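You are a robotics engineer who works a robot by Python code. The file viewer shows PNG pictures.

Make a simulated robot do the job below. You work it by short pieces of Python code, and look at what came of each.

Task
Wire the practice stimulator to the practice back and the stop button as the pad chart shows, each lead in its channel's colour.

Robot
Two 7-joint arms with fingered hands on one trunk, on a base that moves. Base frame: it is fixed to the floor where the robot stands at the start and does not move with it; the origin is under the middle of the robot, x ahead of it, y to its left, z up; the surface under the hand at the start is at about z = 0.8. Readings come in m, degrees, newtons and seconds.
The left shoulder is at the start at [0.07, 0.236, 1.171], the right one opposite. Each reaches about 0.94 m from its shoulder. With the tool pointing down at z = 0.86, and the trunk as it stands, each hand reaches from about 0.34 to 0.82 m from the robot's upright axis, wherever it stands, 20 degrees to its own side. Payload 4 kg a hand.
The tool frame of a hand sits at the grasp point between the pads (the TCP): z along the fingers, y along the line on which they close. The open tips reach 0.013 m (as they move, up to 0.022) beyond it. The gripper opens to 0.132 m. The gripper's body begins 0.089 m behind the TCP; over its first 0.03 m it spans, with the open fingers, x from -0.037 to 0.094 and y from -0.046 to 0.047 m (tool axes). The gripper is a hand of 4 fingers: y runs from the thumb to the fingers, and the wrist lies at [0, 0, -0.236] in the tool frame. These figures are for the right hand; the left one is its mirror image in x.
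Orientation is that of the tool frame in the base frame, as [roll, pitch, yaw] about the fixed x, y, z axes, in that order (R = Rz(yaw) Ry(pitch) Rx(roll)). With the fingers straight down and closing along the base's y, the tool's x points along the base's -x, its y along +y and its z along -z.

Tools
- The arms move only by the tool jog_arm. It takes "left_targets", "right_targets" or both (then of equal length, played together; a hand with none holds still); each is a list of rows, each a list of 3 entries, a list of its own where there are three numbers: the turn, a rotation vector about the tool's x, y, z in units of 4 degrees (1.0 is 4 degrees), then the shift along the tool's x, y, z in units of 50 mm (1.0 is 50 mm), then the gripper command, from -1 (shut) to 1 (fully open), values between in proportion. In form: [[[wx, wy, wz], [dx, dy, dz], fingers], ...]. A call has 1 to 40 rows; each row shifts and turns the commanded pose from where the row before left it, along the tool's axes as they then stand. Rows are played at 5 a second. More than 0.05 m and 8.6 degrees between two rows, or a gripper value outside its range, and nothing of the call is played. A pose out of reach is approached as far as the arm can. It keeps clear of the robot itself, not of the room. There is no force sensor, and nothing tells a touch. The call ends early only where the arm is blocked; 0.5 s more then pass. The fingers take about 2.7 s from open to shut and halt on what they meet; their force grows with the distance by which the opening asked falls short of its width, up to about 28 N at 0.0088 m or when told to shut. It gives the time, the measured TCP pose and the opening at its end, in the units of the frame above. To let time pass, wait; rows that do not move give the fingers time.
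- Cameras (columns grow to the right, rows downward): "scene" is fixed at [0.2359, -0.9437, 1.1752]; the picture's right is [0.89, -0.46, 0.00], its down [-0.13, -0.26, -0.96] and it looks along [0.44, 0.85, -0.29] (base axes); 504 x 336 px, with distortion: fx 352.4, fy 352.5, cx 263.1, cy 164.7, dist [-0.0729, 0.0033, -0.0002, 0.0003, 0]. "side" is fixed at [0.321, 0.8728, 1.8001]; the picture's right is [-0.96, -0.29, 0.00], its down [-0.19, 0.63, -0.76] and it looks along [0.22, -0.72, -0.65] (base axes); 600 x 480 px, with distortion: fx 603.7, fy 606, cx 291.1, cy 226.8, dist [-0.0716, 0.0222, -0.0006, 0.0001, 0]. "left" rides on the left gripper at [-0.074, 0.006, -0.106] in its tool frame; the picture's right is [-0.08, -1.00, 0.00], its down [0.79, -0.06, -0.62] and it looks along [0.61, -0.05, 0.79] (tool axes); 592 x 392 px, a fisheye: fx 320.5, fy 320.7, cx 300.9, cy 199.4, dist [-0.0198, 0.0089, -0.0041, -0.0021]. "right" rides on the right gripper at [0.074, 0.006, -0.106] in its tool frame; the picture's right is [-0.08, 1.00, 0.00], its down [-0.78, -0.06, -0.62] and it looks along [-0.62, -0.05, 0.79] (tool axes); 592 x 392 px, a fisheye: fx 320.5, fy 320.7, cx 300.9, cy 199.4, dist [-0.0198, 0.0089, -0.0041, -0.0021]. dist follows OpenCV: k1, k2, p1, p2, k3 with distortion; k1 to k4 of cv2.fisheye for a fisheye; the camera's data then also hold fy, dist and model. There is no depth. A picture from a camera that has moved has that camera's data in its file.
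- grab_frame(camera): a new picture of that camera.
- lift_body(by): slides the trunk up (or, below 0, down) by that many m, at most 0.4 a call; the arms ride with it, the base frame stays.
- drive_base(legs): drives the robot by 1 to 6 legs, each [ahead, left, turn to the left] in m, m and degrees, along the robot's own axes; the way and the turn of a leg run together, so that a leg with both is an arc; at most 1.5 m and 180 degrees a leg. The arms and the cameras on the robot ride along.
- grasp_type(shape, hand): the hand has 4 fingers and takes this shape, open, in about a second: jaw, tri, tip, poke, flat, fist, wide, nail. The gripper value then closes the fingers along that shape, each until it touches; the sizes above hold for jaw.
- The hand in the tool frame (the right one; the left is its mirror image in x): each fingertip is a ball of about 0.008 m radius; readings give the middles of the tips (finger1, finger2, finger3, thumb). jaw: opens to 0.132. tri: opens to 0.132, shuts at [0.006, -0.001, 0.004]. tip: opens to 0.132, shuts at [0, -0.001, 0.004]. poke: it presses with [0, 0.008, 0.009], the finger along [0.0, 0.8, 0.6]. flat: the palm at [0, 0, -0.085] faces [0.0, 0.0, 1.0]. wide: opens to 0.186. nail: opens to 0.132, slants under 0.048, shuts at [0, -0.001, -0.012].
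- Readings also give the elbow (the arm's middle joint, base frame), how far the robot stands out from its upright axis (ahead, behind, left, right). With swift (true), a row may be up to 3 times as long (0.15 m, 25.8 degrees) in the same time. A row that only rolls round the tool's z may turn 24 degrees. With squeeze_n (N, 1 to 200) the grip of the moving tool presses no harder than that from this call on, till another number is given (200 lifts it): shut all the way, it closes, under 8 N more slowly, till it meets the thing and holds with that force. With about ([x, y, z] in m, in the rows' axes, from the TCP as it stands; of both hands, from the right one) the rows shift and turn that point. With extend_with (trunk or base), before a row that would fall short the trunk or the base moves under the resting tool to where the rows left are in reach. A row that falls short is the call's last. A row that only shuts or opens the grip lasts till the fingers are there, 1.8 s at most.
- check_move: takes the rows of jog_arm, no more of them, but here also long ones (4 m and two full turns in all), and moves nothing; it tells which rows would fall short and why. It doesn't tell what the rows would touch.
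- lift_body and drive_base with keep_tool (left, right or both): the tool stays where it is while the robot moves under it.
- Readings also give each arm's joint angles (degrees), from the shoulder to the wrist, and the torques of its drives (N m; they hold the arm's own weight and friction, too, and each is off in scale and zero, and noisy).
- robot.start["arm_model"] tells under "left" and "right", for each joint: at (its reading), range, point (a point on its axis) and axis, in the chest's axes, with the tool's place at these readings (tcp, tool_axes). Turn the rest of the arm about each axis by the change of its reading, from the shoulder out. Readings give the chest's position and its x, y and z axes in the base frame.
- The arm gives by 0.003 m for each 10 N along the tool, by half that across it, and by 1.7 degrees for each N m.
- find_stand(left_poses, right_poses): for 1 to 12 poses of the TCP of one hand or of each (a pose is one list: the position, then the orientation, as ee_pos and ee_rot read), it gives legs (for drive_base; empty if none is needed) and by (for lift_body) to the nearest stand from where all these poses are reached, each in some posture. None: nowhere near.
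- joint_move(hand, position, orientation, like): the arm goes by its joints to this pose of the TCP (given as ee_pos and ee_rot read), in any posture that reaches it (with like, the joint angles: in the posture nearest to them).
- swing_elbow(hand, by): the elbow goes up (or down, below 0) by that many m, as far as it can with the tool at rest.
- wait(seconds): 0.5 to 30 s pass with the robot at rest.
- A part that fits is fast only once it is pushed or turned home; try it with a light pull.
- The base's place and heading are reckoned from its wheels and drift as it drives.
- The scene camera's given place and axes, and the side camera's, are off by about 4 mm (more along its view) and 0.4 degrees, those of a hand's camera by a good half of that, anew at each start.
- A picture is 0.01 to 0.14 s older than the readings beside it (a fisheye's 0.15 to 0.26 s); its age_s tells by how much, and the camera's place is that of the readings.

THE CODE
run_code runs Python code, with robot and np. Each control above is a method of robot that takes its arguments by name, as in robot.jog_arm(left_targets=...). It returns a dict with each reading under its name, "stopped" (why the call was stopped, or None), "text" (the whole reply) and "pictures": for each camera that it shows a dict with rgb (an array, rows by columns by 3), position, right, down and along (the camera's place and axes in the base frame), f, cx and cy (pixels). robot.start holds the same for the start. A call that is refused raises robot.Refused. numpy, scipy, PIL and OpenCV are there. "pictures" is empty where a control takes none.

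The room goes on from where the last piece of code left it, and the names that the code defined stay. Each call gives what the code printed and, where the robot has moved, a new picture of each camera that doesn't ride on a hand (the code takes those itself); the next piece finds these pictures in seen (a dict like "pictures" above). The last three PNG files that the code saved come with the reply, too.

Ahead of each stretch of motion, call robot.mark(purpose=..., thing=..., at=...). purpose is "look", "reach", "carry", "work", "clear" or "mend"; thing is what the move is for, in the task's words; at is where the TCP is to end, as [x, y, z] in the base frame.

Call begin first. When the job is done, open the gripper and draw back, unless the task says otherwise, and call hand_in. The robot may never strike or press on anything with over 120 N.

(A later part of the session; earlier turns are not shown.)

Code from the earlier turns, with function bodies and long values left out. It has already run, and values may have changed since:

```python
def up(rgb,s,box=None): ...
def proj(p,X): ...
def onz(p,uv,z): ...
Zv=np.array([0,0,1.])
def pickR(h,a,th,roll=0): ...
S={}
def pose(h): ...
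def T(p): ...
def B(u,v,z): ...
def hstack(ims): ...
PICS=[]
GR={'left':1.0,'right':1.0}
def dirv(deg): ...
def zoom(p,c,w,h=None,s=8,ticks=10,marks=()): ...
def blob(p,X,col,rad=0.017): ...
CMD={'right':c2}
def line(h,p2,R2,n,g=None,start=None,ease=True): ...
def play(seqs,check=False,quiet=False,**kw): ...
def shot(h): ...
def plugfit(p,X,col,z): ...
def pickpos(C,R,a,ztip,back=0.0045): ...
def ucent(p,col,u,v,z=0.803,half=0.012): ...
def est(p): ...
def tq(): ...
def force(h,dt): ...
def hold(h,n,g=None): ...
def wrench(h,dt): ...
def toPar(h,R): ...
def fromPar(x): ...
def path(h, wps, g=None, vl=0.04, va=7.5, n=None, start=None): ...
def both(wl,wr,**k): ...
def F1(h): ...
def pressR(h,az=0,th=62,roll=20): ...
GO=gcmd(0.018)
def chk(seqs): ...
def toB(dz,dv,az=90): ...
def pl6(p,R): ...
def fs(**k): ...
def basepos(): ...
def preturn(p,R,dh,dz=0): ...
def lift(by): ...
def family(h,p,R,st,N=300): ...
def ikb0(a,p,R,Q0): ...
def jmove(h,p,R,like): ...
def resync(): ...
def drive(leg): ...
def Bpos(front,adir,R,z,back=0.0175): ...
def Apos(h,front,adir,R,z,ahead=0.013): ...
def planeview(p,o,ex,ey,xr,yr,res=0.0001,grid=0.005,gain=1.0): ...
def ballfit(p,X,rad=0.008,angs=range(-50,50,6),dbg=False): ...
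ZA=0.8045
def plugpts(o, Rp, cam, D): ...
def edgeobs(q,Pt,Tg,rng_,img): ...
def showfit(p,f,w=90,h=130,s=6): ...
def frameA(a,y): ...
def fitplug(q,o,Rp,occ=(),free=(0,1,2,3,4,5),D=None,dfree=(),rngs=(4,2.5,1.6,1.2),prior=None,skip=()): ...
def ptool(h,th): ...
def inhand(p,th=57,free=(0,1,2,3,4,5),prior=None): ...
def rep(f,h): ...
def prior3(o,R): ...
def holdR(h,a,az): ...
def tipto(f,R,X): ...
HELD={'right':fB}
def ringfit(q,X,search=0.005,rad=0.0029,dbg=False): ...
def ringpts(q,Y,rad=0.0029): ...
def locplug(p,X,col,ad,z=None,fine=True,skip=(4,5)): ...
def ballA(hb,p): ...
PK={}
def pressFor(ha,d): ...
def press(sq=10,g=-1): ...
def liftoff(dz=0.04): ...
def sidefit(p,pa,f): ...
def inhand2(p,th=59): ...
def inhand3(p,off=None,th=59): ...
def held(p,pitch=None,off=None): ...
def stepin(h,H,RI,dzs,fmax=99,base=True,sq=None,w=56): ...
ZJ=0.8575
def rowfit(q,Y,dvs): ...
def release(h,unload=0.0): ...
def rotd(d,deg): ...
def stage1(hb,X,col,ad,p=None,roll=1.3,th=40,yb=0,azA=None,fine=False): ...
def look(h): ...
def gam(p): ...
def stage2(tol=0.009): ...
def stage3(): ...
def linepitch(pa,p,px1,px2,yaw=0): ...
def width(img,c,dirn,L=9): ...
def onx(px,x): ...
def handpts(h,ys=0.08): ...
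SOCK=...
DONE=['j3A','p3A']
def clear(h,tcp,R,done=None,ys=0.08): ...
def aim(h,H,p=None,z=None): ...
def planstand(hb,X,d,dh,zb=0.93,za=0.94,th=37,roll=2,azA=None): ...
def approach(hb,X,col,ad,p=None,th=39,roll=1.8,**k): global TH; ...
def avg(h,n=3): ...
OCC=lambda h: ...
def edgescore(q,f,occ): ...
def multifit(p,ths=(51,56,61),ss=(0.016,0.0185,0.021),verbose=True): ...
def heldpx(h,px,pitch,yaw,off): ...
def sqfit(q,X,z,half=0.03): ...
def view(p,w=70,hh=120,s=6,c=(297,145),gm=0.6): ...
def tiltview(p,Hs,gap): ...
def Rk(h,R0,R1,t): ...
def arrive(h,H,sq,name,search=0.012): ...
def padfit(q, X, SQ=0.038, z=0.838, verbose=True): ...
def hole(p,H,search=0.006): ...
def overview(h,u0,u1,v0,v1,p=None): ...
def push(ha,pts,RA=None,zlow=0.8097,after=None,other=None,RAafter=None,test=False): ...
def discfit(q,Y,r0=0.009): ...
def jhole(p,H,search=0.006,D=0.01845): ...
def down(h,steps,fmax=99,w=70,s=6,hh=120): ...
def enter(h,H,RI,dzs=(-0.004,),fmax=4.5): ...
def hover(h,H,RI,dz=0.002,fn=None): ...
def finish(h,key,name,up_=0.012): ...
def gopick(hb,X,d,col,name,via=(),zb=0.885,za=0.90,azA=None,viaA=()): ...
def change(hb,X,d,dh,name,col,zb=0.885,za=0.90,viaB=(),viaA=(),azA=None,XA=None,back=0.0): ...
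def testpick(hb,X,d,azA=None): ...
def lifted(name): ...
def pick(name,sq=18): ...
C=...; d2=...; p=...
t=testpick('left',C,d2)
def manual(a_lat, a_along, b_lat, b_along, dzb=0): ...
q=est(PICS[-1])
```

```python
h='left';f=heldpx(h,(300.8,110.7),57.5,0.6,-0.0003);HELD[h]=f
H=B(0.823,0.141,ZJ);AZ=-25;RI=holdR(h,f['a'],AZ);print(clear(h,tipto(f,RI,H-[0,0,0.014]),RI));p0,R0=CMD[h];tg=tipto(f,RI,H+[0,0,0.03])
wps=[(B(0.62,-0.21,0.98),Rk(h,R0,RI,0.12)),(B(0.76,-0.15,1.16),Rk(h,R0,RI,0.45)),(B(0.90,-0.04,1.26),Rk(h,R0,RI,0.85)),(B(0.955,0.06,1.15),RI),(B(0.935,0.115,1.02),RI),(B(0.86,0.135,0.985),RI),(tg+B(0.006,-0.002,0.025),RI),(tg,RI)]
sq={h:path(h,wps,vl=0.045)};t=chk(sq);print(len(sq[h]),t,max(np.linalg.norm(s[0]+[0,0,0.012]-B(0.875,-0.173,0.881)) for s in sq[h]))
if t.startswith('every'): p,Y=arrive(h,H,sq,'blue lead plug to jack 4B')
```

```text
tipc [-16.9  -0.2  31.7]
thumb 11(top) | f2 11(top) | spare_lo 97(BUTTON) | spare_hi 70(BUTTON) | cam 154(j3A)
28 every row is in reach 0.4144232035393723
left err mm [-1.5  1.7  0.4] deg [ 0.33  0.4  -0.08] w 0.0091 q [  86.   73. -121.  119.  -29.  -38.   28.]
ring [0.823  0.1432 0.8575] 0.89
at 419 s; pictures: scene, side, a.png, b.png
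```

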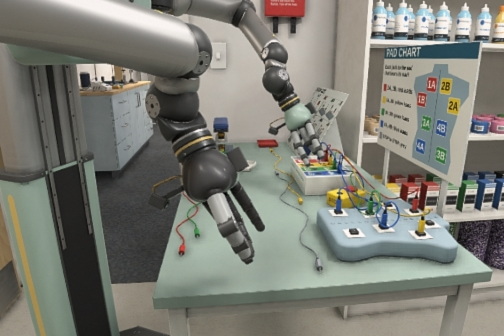

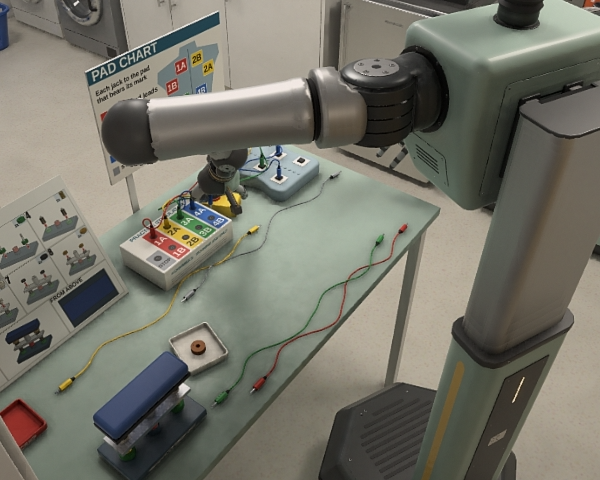

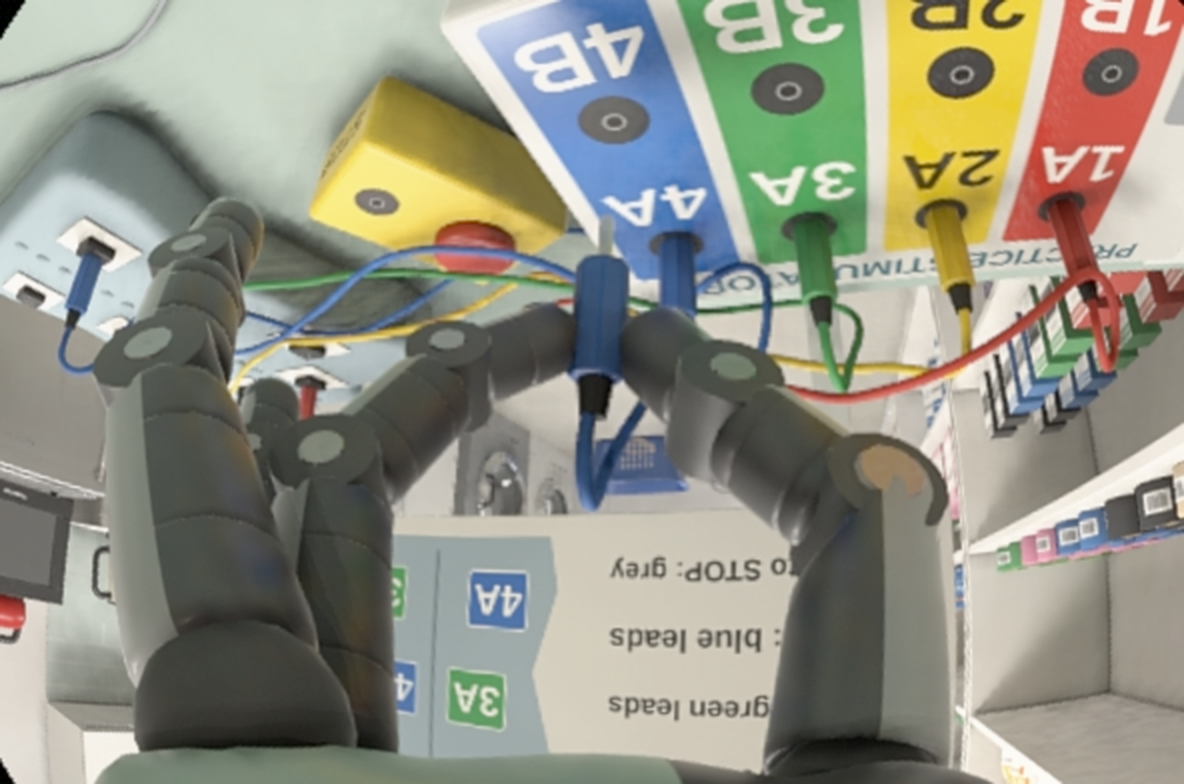

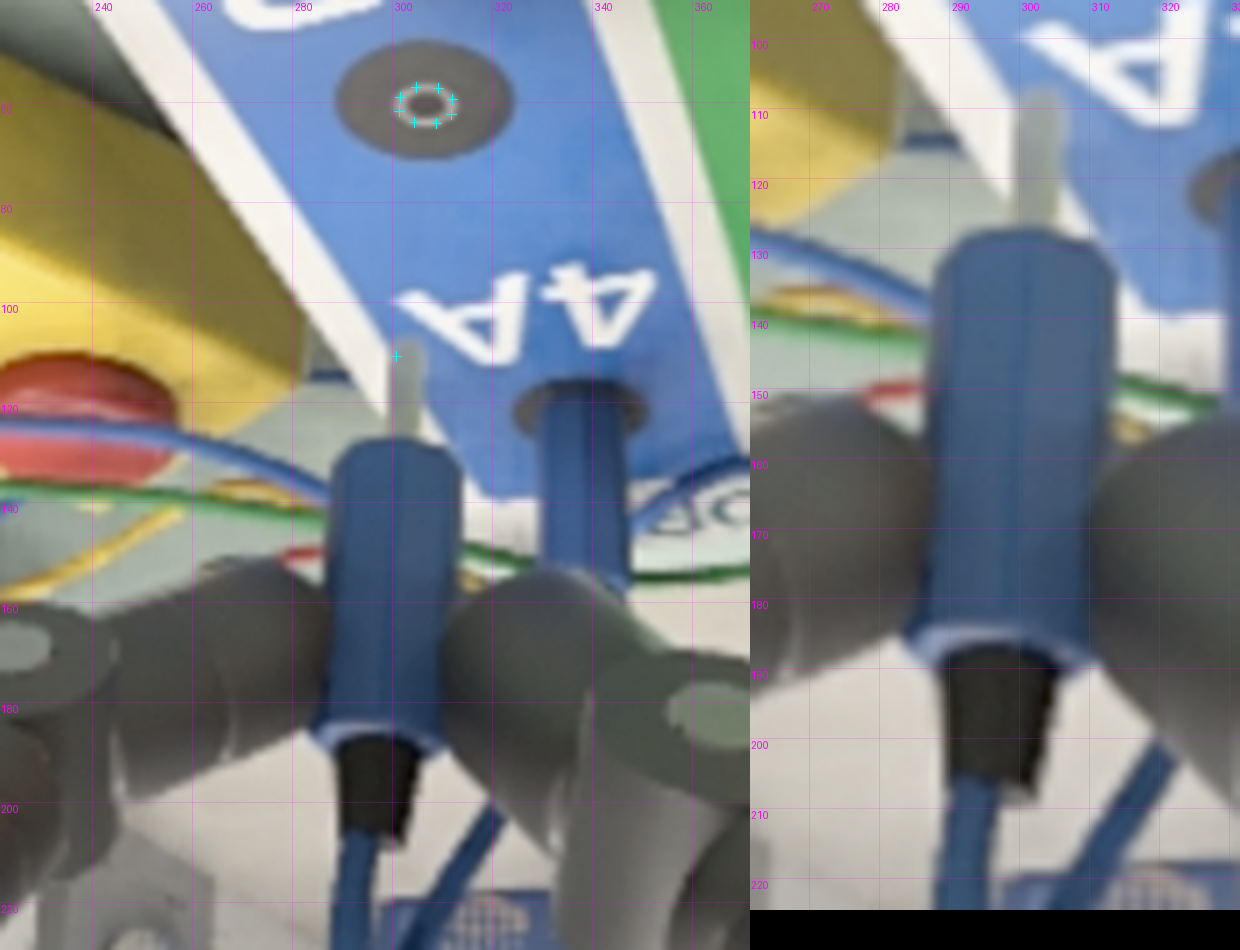

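```python
f=heldpx(h,(303.0,111.0),57.5,-1.7,-0.0005);HELD[h]=f;RI=holdR(h,f['a'],AZ)
H=jhole(p,Y);robot.mark(purpose='work',thing='blue lead plug into jack 4B',at=tipto(f,RI,H+[0,0,-0.014]).round(3).tolist())
H,im=hover(h,H,RI,0.003,jhole);p=look(h);hstack([im,zoom(gam(p),(270,130),260,260,3,20)]).save('a.png')
```

```text
tipc [-16.8  -1.2  31.8]
 ring [0.823  0.1432 0.8575] 0.89 k [1.003 1.    0.999] -> [0.823  0.1432 0.8575]
 ring [0.8238 0.1435 0.8575] 0.75 k [1.    0.993 0.996] -> [0.8234 0.1437 0.8578]
 tip [0.823  0.1432 0.8604] hole-tip mm [ 0.4  0.5 -2.7] err [-0.8  0.5  0.7]
at 421 s; pictures: scene, side, a.png
```

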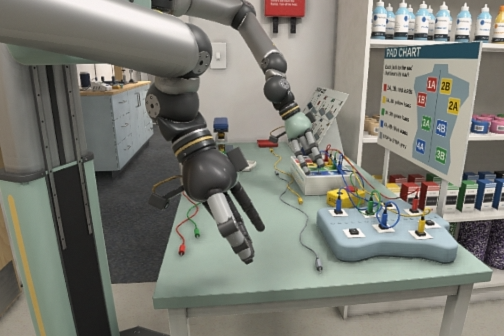

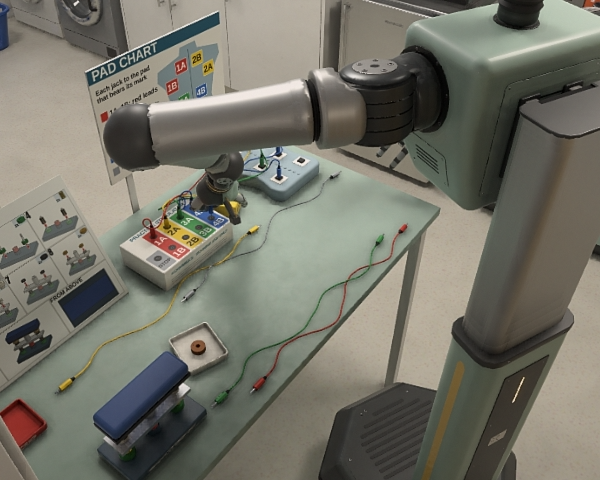

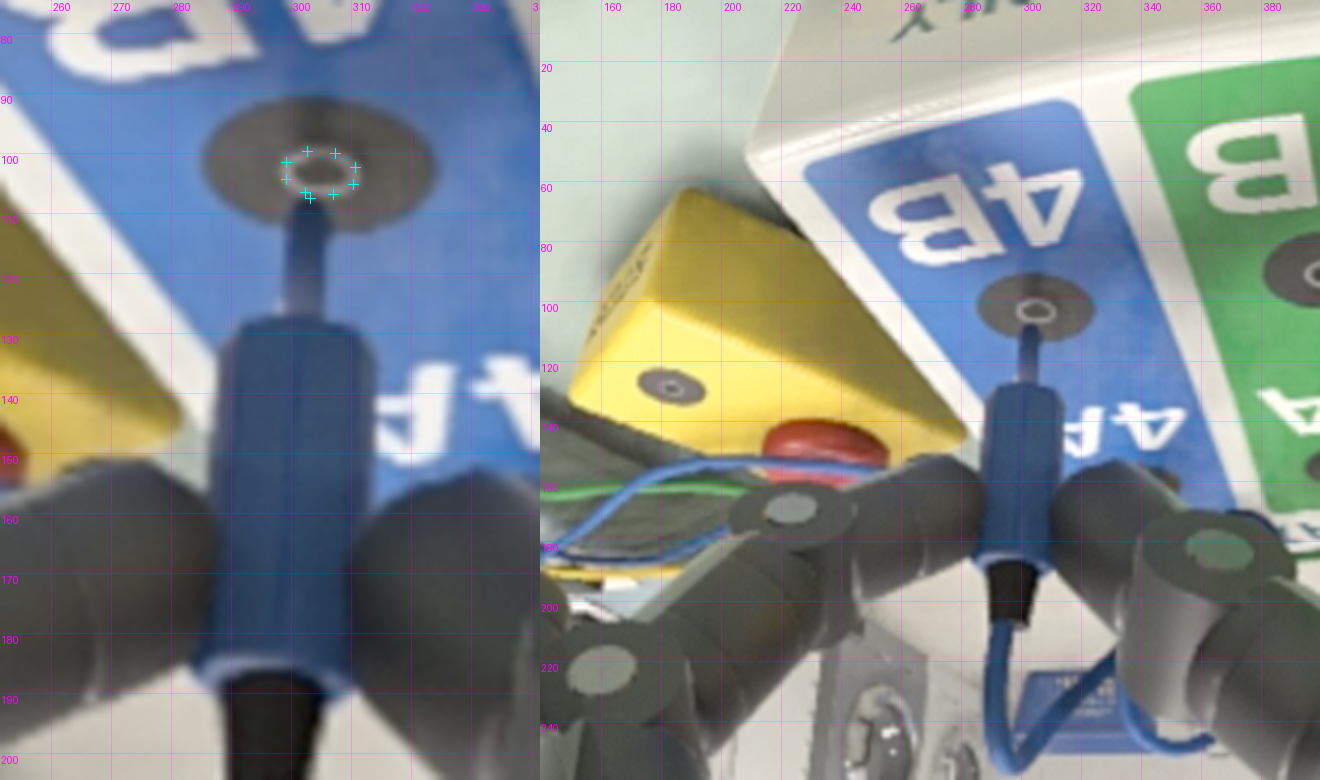

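```python
ims,F=enter(h,H,RI,(-0.005,));hstack(ims).save('a.png')
```

```text
-0.005 [-0.9  0.7  4.3] [0.1 0.3 0.8] 0.0093
at 422 s; pictures: scene, side, a.png
```

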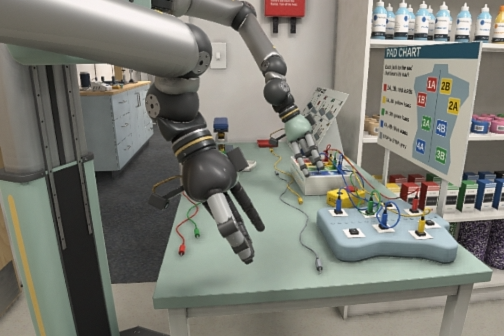

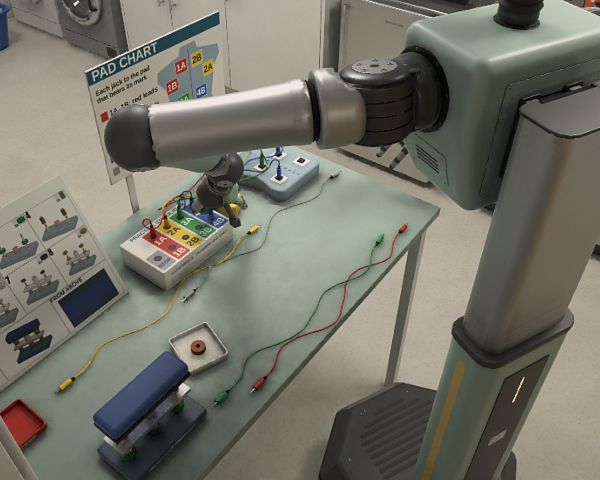

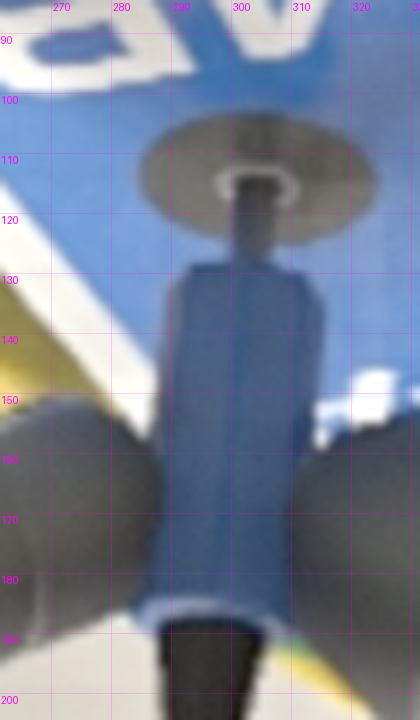

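```python
ims,F=down(h,[dirv(AZ+90)*0.0005-Zv*0.014,0.004,0.002],fmax=15);hstack(ims).save('a.png')
```

```text
[ 0.0004  0.0004 -0.014 ] [ 0.6 -0.7  7.9] [-0.5  0.4  4.2] 0.0094
0.004 [ 0.1  2.3 18.5] [-0.7  0.5  7.2] 0.0098
at 424 s; pictures: scene, side, a.png
```

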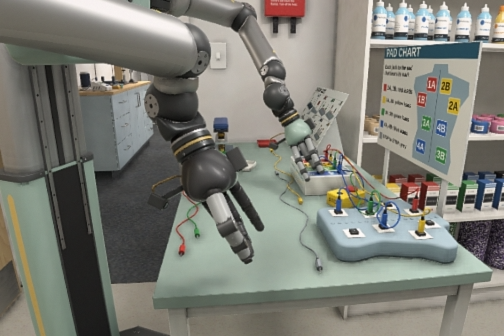

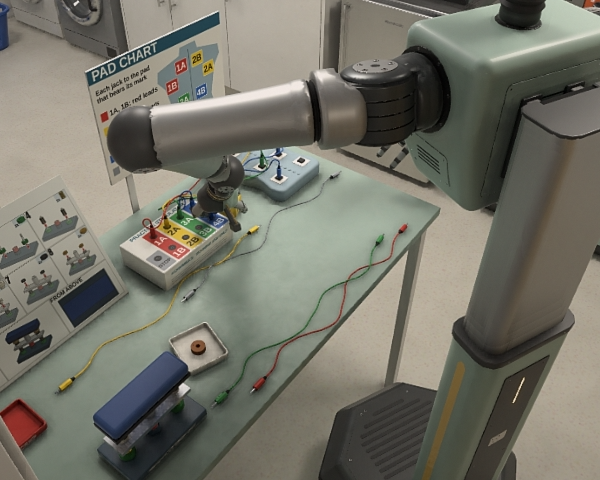

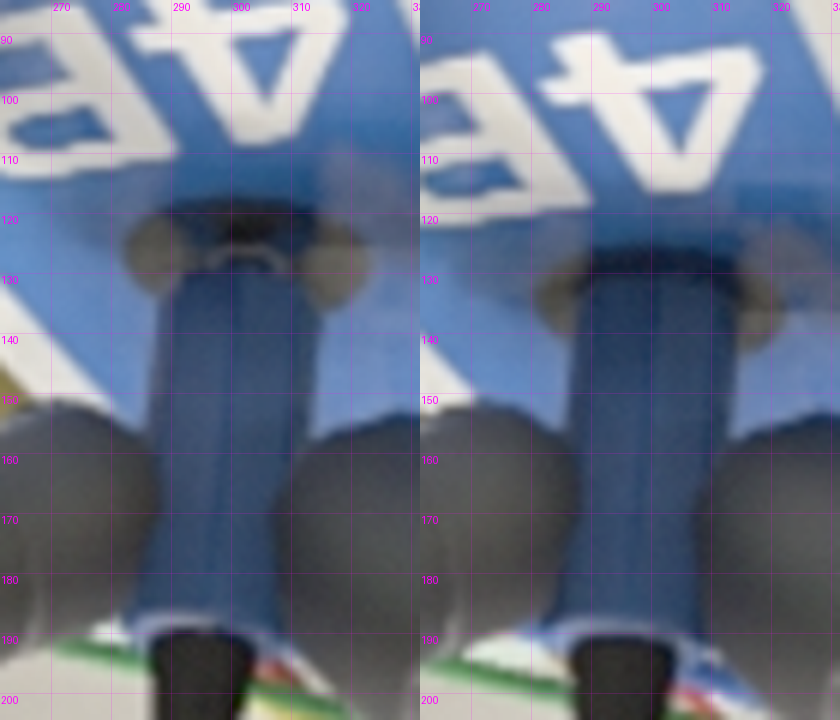

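```python
finish(h,'j4B','blue lead plug in jack 4B',0.0115)
p=look(h);up(gam(p)['rgb'],2).save('c.png')
```

```text
-0.0115 [-1.  -1.  -5.9] [-0.2  1.  -0.2] 0.009
at 428 s; pictures: scene, side, a.png, b.png, c.png
```

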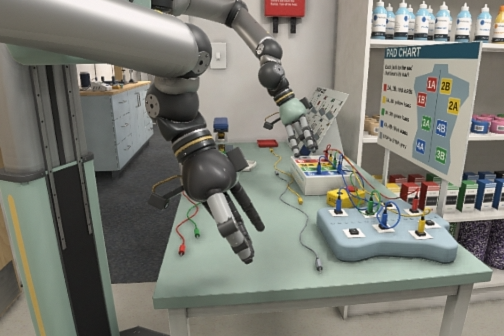

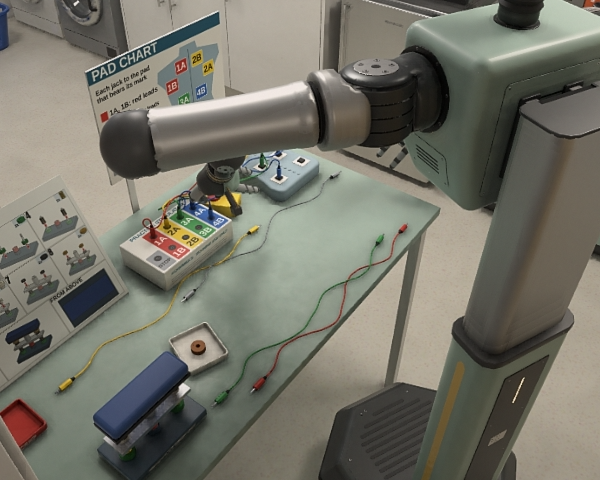

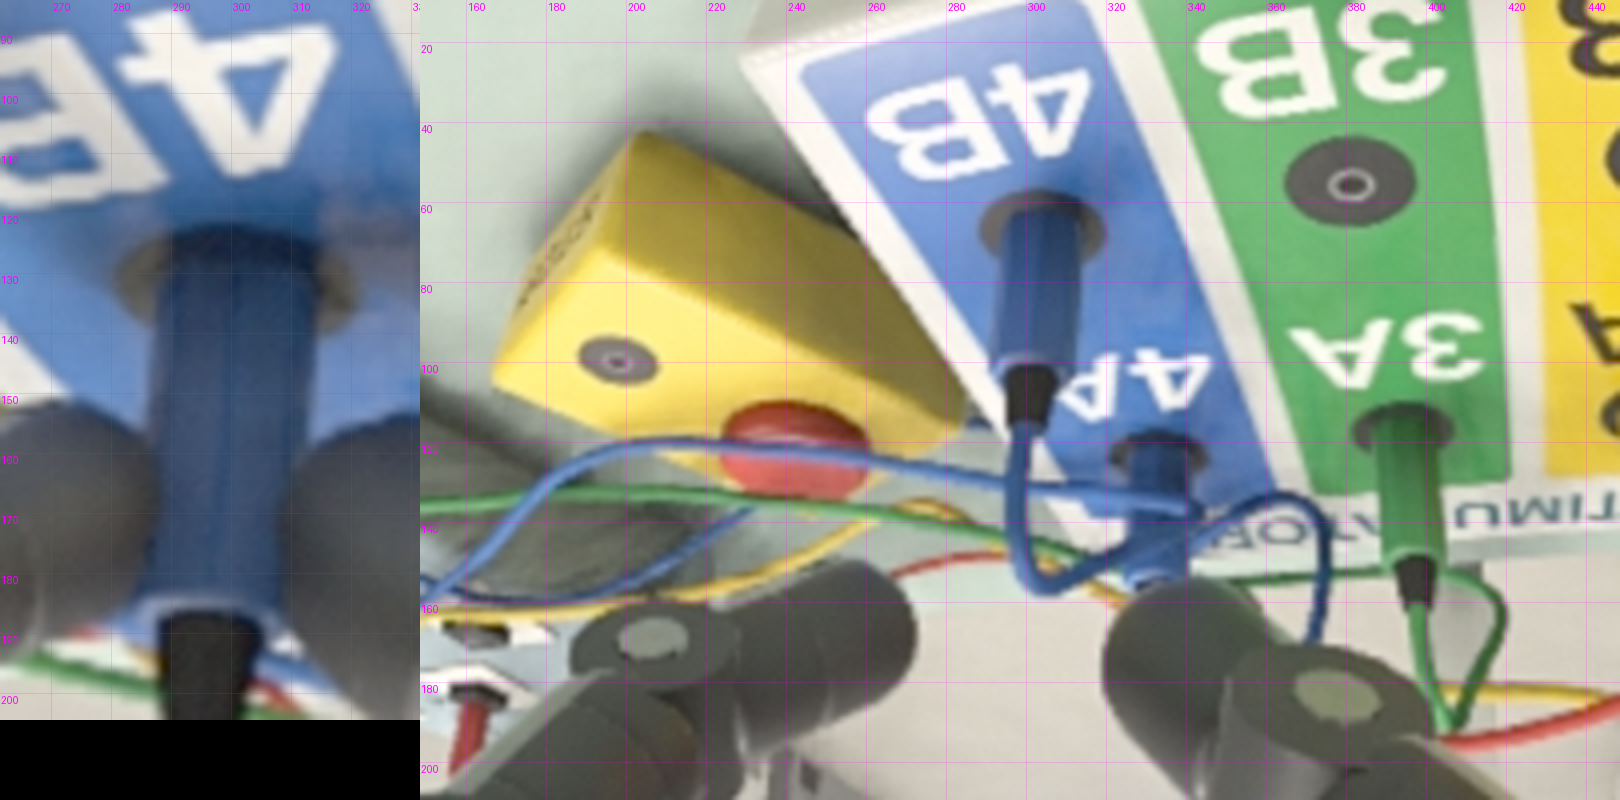

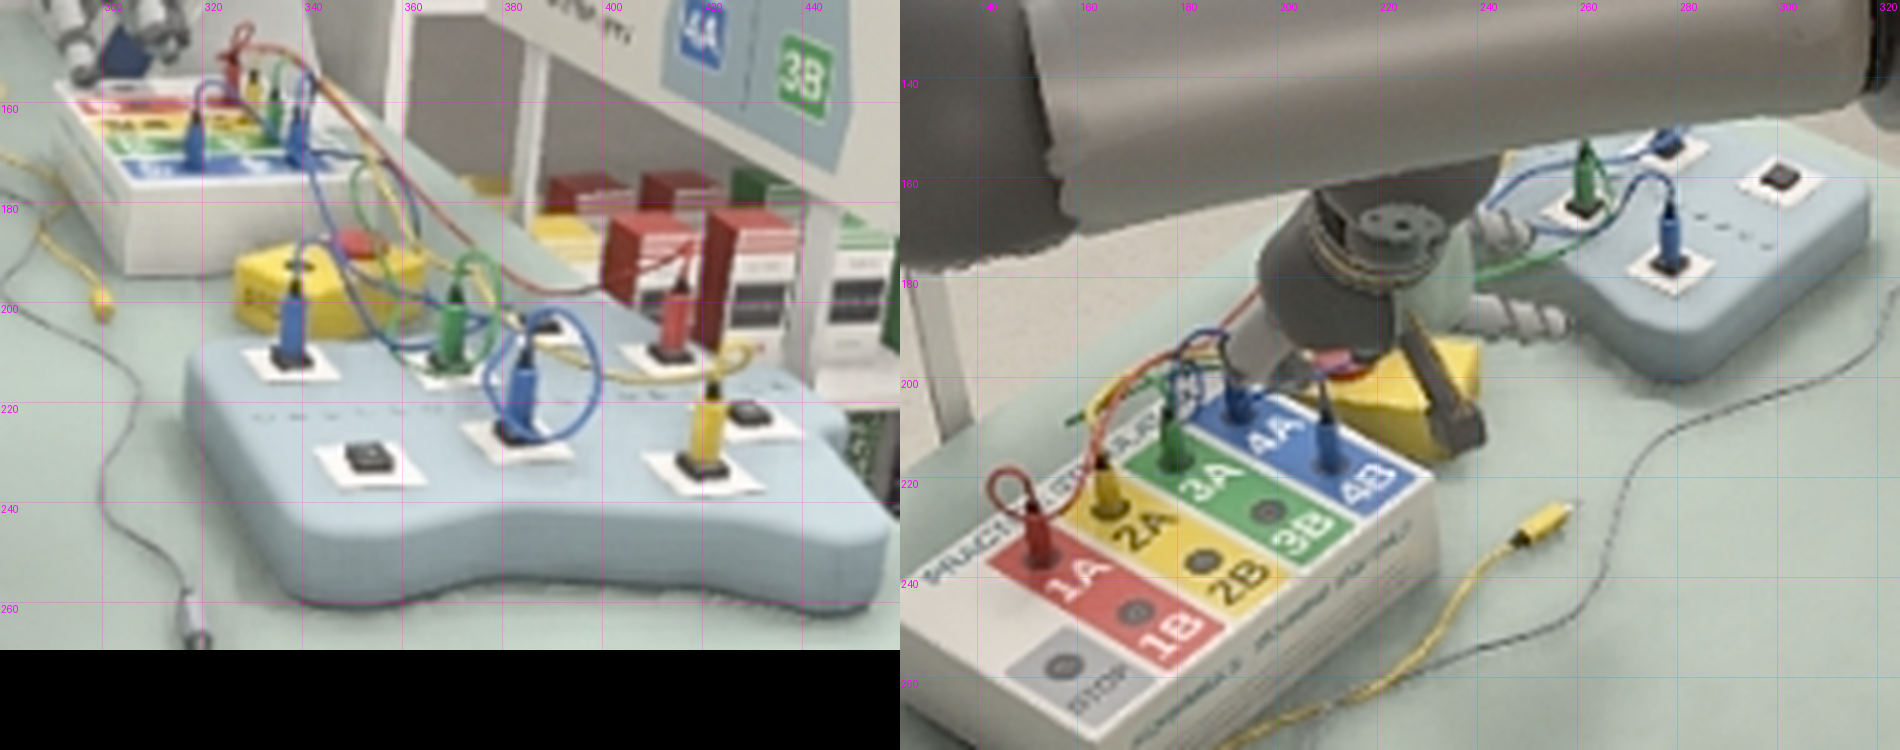

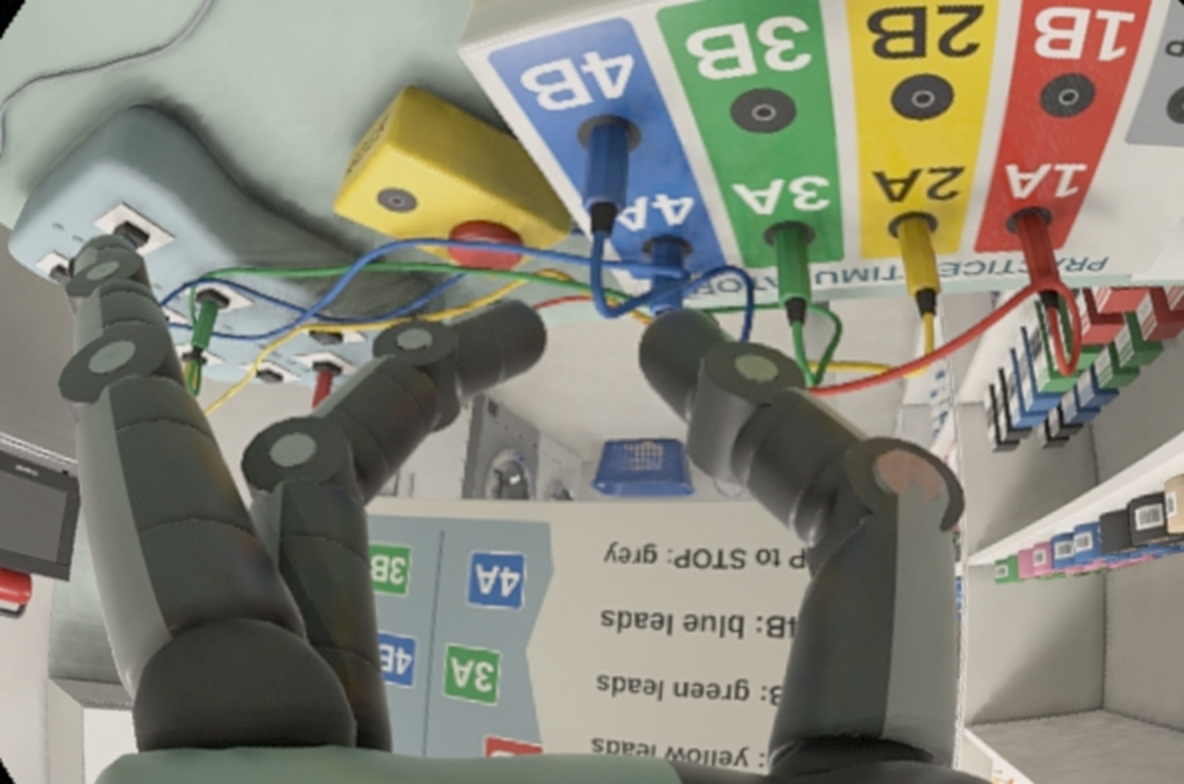

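```python
q=est(p)
for nm,px,z in[('socket',(198.5,100),0.833),('near',(191.5,73),0.833),('right',(167,104.5),0.833),('left',(283,114),0.833),('nearbot',(204,43),0.799),('button',(243,123),0.846)]: print(nm,T(onz(q,np.array(px,float),z)))
Ys,c=ringfit(q,B(0.852,0.054,0.833),0.012);dd=discfit(q,Ys)[0];print(T(Ys),c,dd,T(q['position']+(Ys-q['position'])*0.01845/dd))
sc=robot.grab_frame(camera='scene')['pictures']['scene']
for z in(0.833,0.84,0.846,0.85): print(z,proj(sc,onz(q,np.array([243,123.]),z)),proj(sc,onz(q,np.array([198.5,100.]),z)))
d=dirv(-90);RB=pickR('left',d,39,1.8);pb=Bpos(B(0.655,-0.125,ZA),d,RB,0.905,0.018);RA=pressR('right',-45,55);pa=B(0.735,-0.235,0.885)-RA@F1('right')
pl,Rl=CMD['left']
sq=both([(B(0.74,0.08,0.955),Rk('left',Rl,RB,0.25)),(pb,RB)],[(pa,RA)],g=GO,vl=0.04);t=chk(sq);print(len(sq['left']),t,T(pa),T(pa+RA@np.array([-0.023,0.1022,-0.012])))
```

```text
socket [0.855  0.0356 0.833 ]
near [0.8241 0.0517 0.833 ]
right [0.8486 0.0036 0.833 ]
left [0.8973 0.0948 0.833 ]
nearbot [0.8249 0.0526 0.799 ]
button [0.8826 0.0662 0.846 ]
[0.8435 0.0513 0.833 ] 0.4785320460796356 0.01754999999999997 [0.851  0.0436 0.825 ]
0.833 [352.8209 190.4197] [339.246  193.6543]
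0.84 [348.9483 187.3005] [335.9418 190.2995]
0.846 [345.6448 184.6406] [333.1299 187.4456]
0.85 [343.4506 182.8744] [331.2657 185.554 ]
19 every row is in reach [ 0.6861 -0.3203  0.9231] [ 0.768  -0.2553  0.9098]
at 428 s; pictures: scene, side
```

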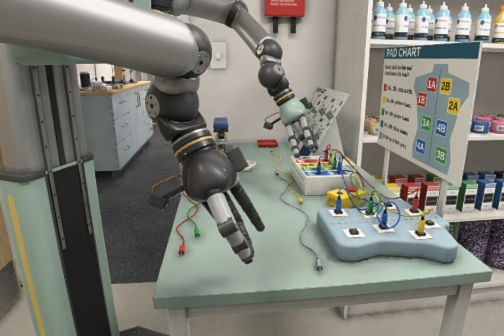

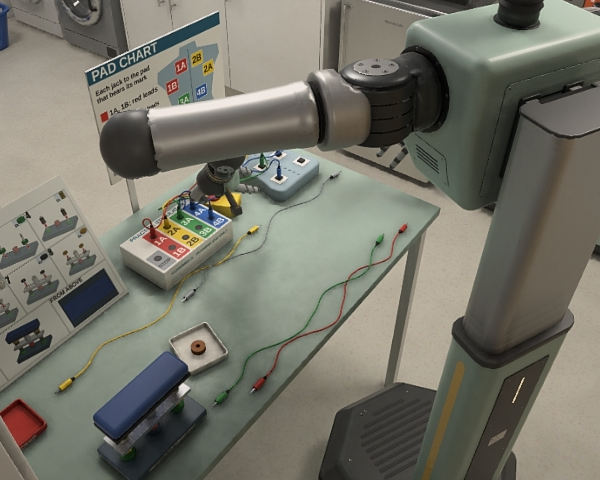

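```python
print(DONE,T(CMD['left'][0]),T(pose('left')[0]),T(CMD['right'][0]),T(pose('right')[0]))
SOCK['pS']=(0.855,0.036,0.833)
t=chk(sq);print(t)
if t.startswith('every'):
    robot.mark(purpose='reach',thing='grey lead, right plug',at=B(0.645,-0.24,0.815).round(3).tolist())
    r=play({k:v+v[-1:]*2 for k,v in sq.items()});p=overview('left',0.58,0.84,-0.33,-0.09)
```

```text
['j3A', 'p3A', 'j4A', 'p4A', 'p2A', 'j2A', 'j1A', 'p1A', 'p4B', 'j4B'] [0.8066 0.1527 0.9375] [0.805  0.1553 0.9388] [ 0.5674 -0.3718  0.9204] [ 0.5691 -0.3716  0.9221]
every row is in reach
left err mm [ 0.6  2.3 -0.8] deg [-0.34 -0.04  0.42] w 0.0187 q [  69.   50. -107.  116.  -22.  -20.  159.]
right err mm [ 0.6 -0.4  0.6] deg [ 0.27 -0.31  0.02] w 0.0182 q [  87.   -0. -123.   80.  -83.  -28.  102.]
at 433 s; pictures: scene, side, a.png
```

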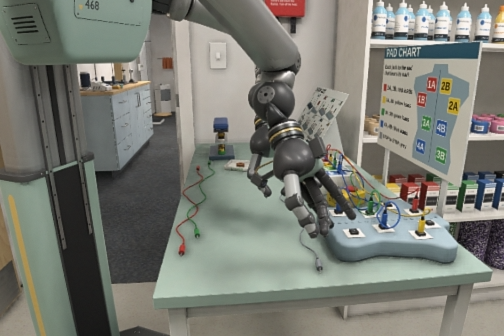

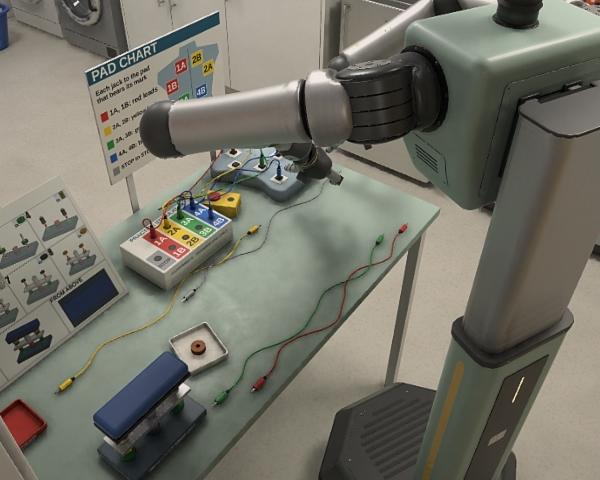

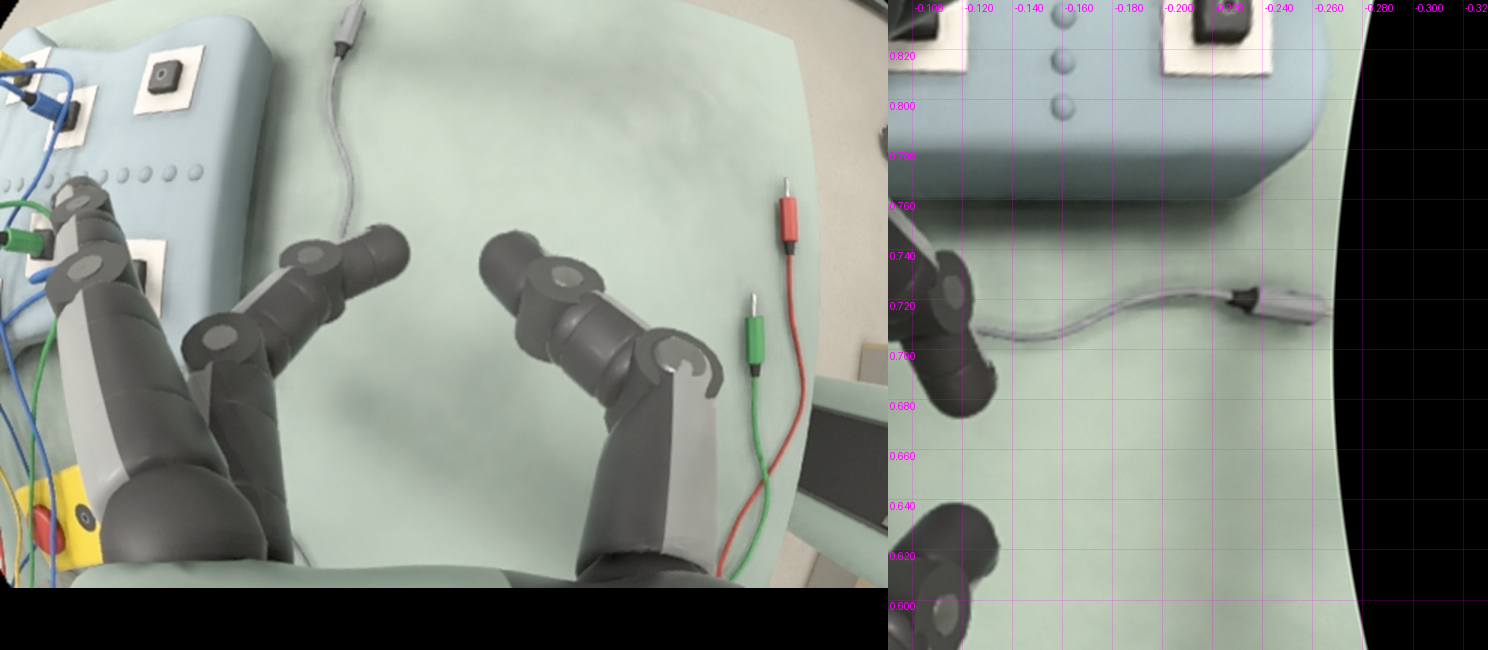

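```python
RA=pressR('right',-45,55)
robot.mark(purpose='work',thing='slide grey lead plug into reach',at=(B(0.656,-0.234,0.81)-RA@F1('right')).round(3).tolist())
ok=push('right',[(0.7355,-0.2350),(0.656,-0.2335)],RA,after=B(0.642,-0.272,0.85),RAafter=pressR('right',-12))
if ok: p=overview('left',0.56,0.82,-0.33,-0.09)
```

```text
right err mm [-1.3 -2.1  2.3] deg [ 0.17 -0.21 -0.2 ] w 0.0182 q [  89.   24. -128.  101.  -54.  -42.   57.]
at 438 s; pictures: scene, side, a.png
```

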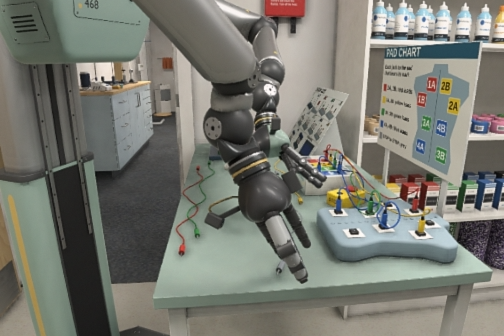

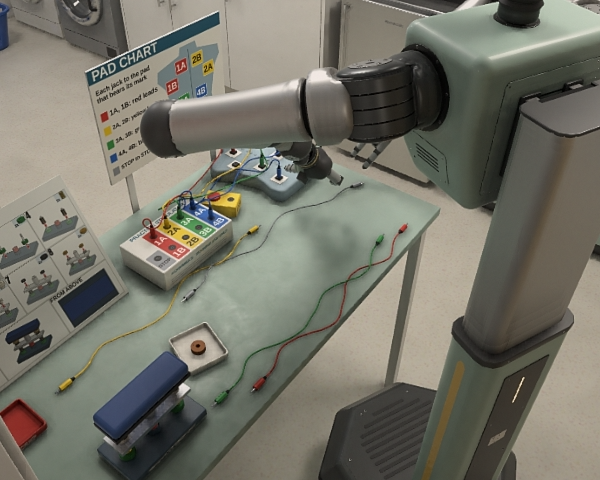

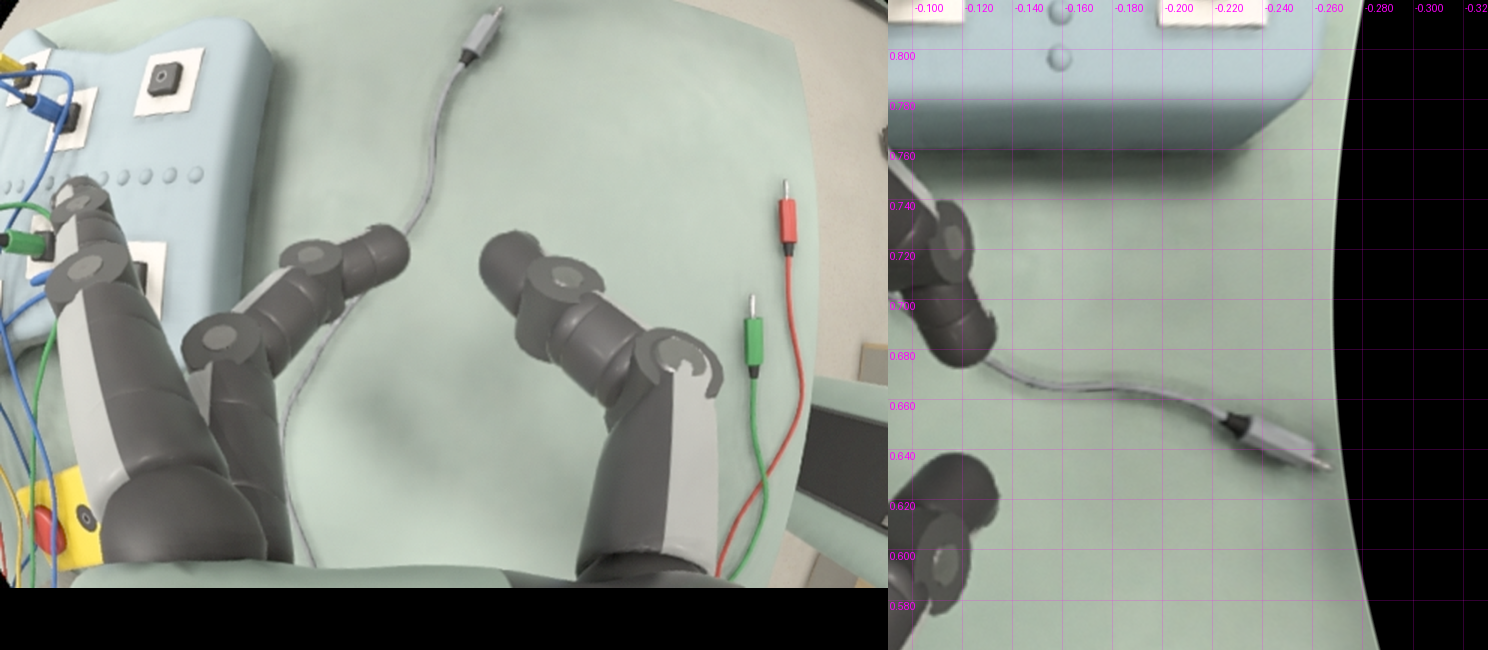

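```python
C=B(0.6435,-0.2435,ZA);d2=dirv(-113);t=testpick('left',C,d2);print(t)
robot.mark(purpose='reach',thing='grey lead, right plug',at=(C+[0,0,0.01]).round(3).tolist())
TH=39;PK.pop('off',None)
if t.startswith('every') and stage1('left',C,'given',d2,p=p,roll=1.8,th=39):
    PK['col']='k';p=avg('left');C2,d3,f=locplug(p,C,'k',d2);off,pts,tip=ballA('left',p)
    hstack([showfit(p,f,100,140,5),zoom(gam(p),(296,150),110,140,5,10,marks=pts)]).save('a.png');print(S['left_fingertips'])
```

```text
every row is in reach
 plug [ 0.6427 -0.241   0.8045] dir -116.1 size [11. 27.] rms 0.31
 ball off mm [-1.2 -4.2]
[[-0.0228, 0.1007, -0.0109], [-0.0001, 0.0173, 0.0052], [0.0233, 0.1033, -0.0129], [0.0009, -0.0184, 0.0036]]
at 441 s; pictures: scene, side, a.png
```

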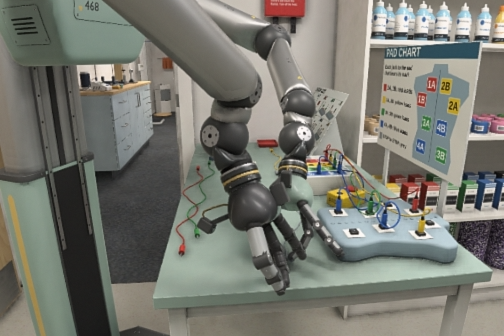

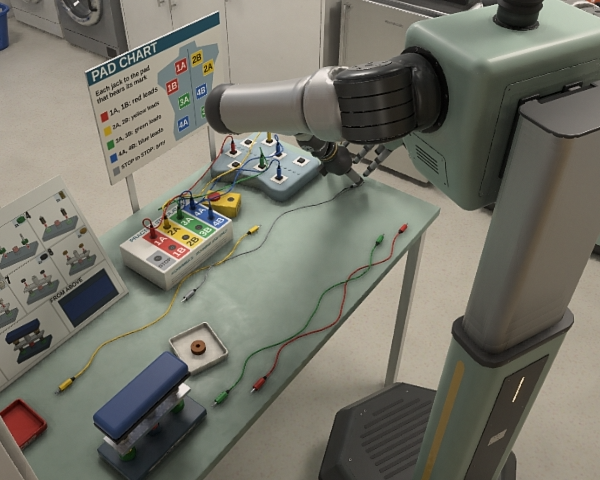

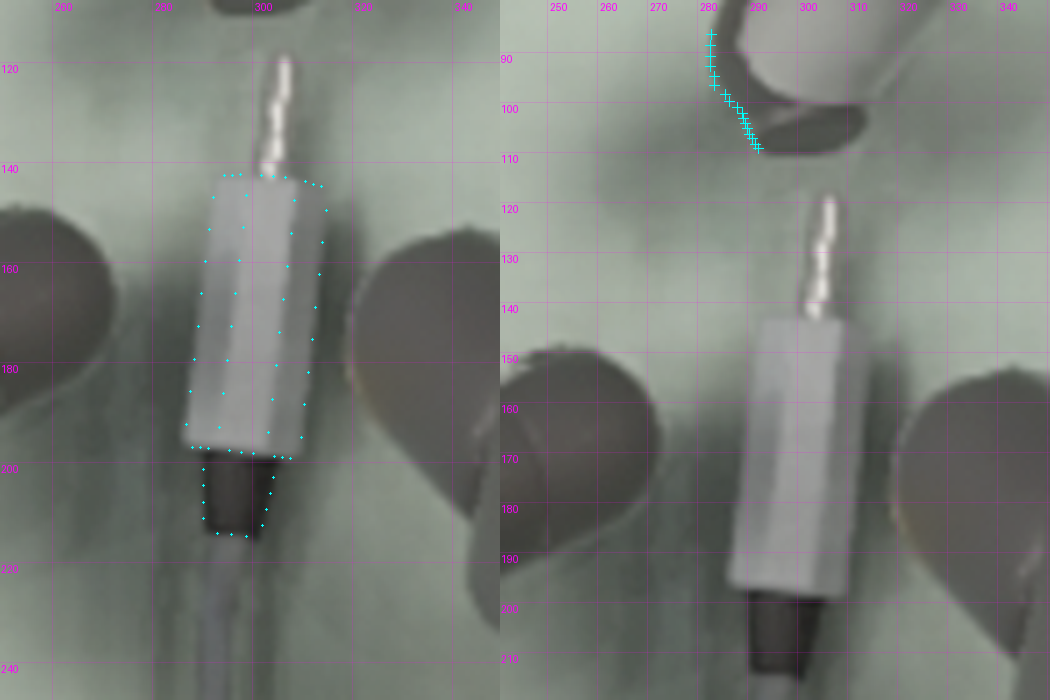

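```python
PK['C']=C2;PK['d']=d3
if stage2(): stage3()
```

```text
plug [ 0.6427 -0.241   0.8045] dir -116.1 size [11. 27.] rms 0.3
 ball off mm [-1.2 -4.1]
 F [-0.6  1.3  4.9] dz [np.float64(0.7), np.float64(0.7)]
 plug [ 0.6421 -0.2413  0.8045] dir -115.9 size [11. 27.] rms 0.33
 ball off mm [-1.8 -2. ]
 corr B [-0.6 -0.3  0. ] A [ 1.2 -0.3 -0. ]
at 442 s; pictures: scene, side, a.png
```

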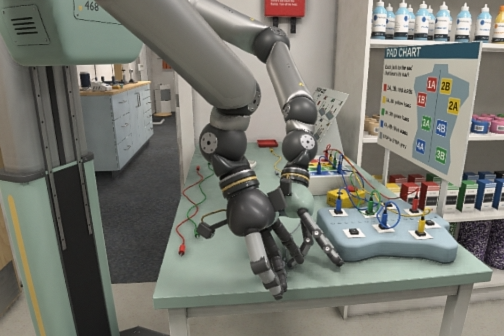

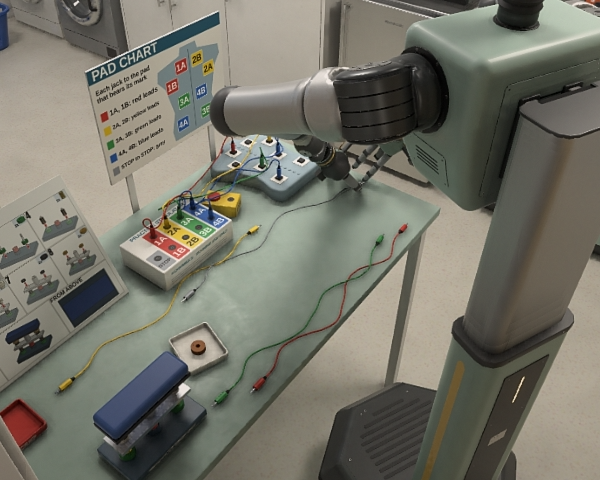

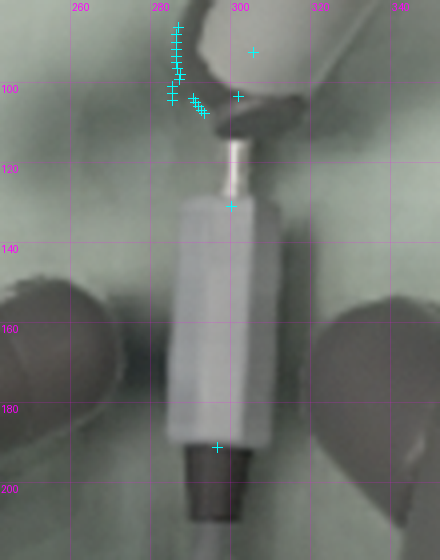

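```python
pick('grey lead plug')
```

```text
right err mm [ 0.3 -1.5  0.6] deg [-0.28 -0.06 -0.36] w 0.0182 q [  80.   21. -122.   96.  -65.  -46.   70.]
left err mm [ 0.9  1.2 -0.4] deg [-0.49  0.16  0.37] w 0.0081 q [  67.   21. -110.   77.  -25.    7.  141.]
[[-0.0229, 0.0884, -0.0012], [0.0001, 0.011, 0.0054], [0.0228, 0.0917, -0.0034], [0.0006, -0.0119, 0.0033]]
 s 19.5 off -1.9
pitch 54.9 yaw -1.7 pinch in plug frame mm [-19.8  -0.6   1.5] tip [-18.2  -0.6  33.1] rms 0.36 sd [0.5 0.2 0.7 1.  1.2 0.3]
right err mm [-1.1 -1.3  1.2] deg [-0.06  0.11  0.06] w 0.0182 q [  88.   23. -120.  105.  -75.  -41.   80.]
left err mm [ 0.   1.  -0.7] deg [-0.52  0.27  0.22] w 0.0081 q [  70.   23. -109.   83.  -28.    5.  145.]
[[-0.0239, 0.077, 0.0037], [0.0001, 0.011, 0.0054], [0.0237, 0.0816, 0.0035], [0.0009, -0.0122, 0.0036]]
pitch 57.9 yaw -2.1 pinch in plug frame mm [-17.8  -0.2  -2.6] tip [-19.1  -0.7  30.1] rms 0.39 sd [0.5 0.1 0.7 0.9 0.8 0.2]
pitch 57.5 yaw -3.4 pinch in plug frame mm [-17.2  -5.3   5.4] tip [-10.3  -2.7  34.8] rms 0.38 sd [0.1 0.2 1.8 0.5]
tipc [-0.016  -0.0008  0.0335]
0.641 pitch 58.1 yaw -2.1 pinch in plug frame mm [-17.9  -0.2  -2.6] tip [-19.   -0.7  30.2] rms 0.36 sd [0.5 0.1 0.7 0.9 0.7 0.2]
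0.641 pitch 58.0 yaw -2.1 pinch in plug frame mm [-17.8  -0.1  -2.6] tip [-19.   -0.7  30.1] rms 0.37 sd [0.5 0.1 0.7 0.9 0.8 0.2]
0.641 pitch 58.1 yaw -2.1 pinch in plug frame mm [-17.7  -0.1  -2.7] tip [-19.   -0.7  30. ] rms 0.37 sd [0.5 0.1 0.7 0.9 0.7 0.2]
0.64 pitch 58.2 yaw -2.1 pinch in plug frame mm [-17.7  -0.1  -2.8] tip [-19.1  -0.7  30. ] rms 0.36 sd [0.5 0.1 0.7 0.9 0.7 0.2]
at 447 s; pictures: scene, side, a.png, b.png
```

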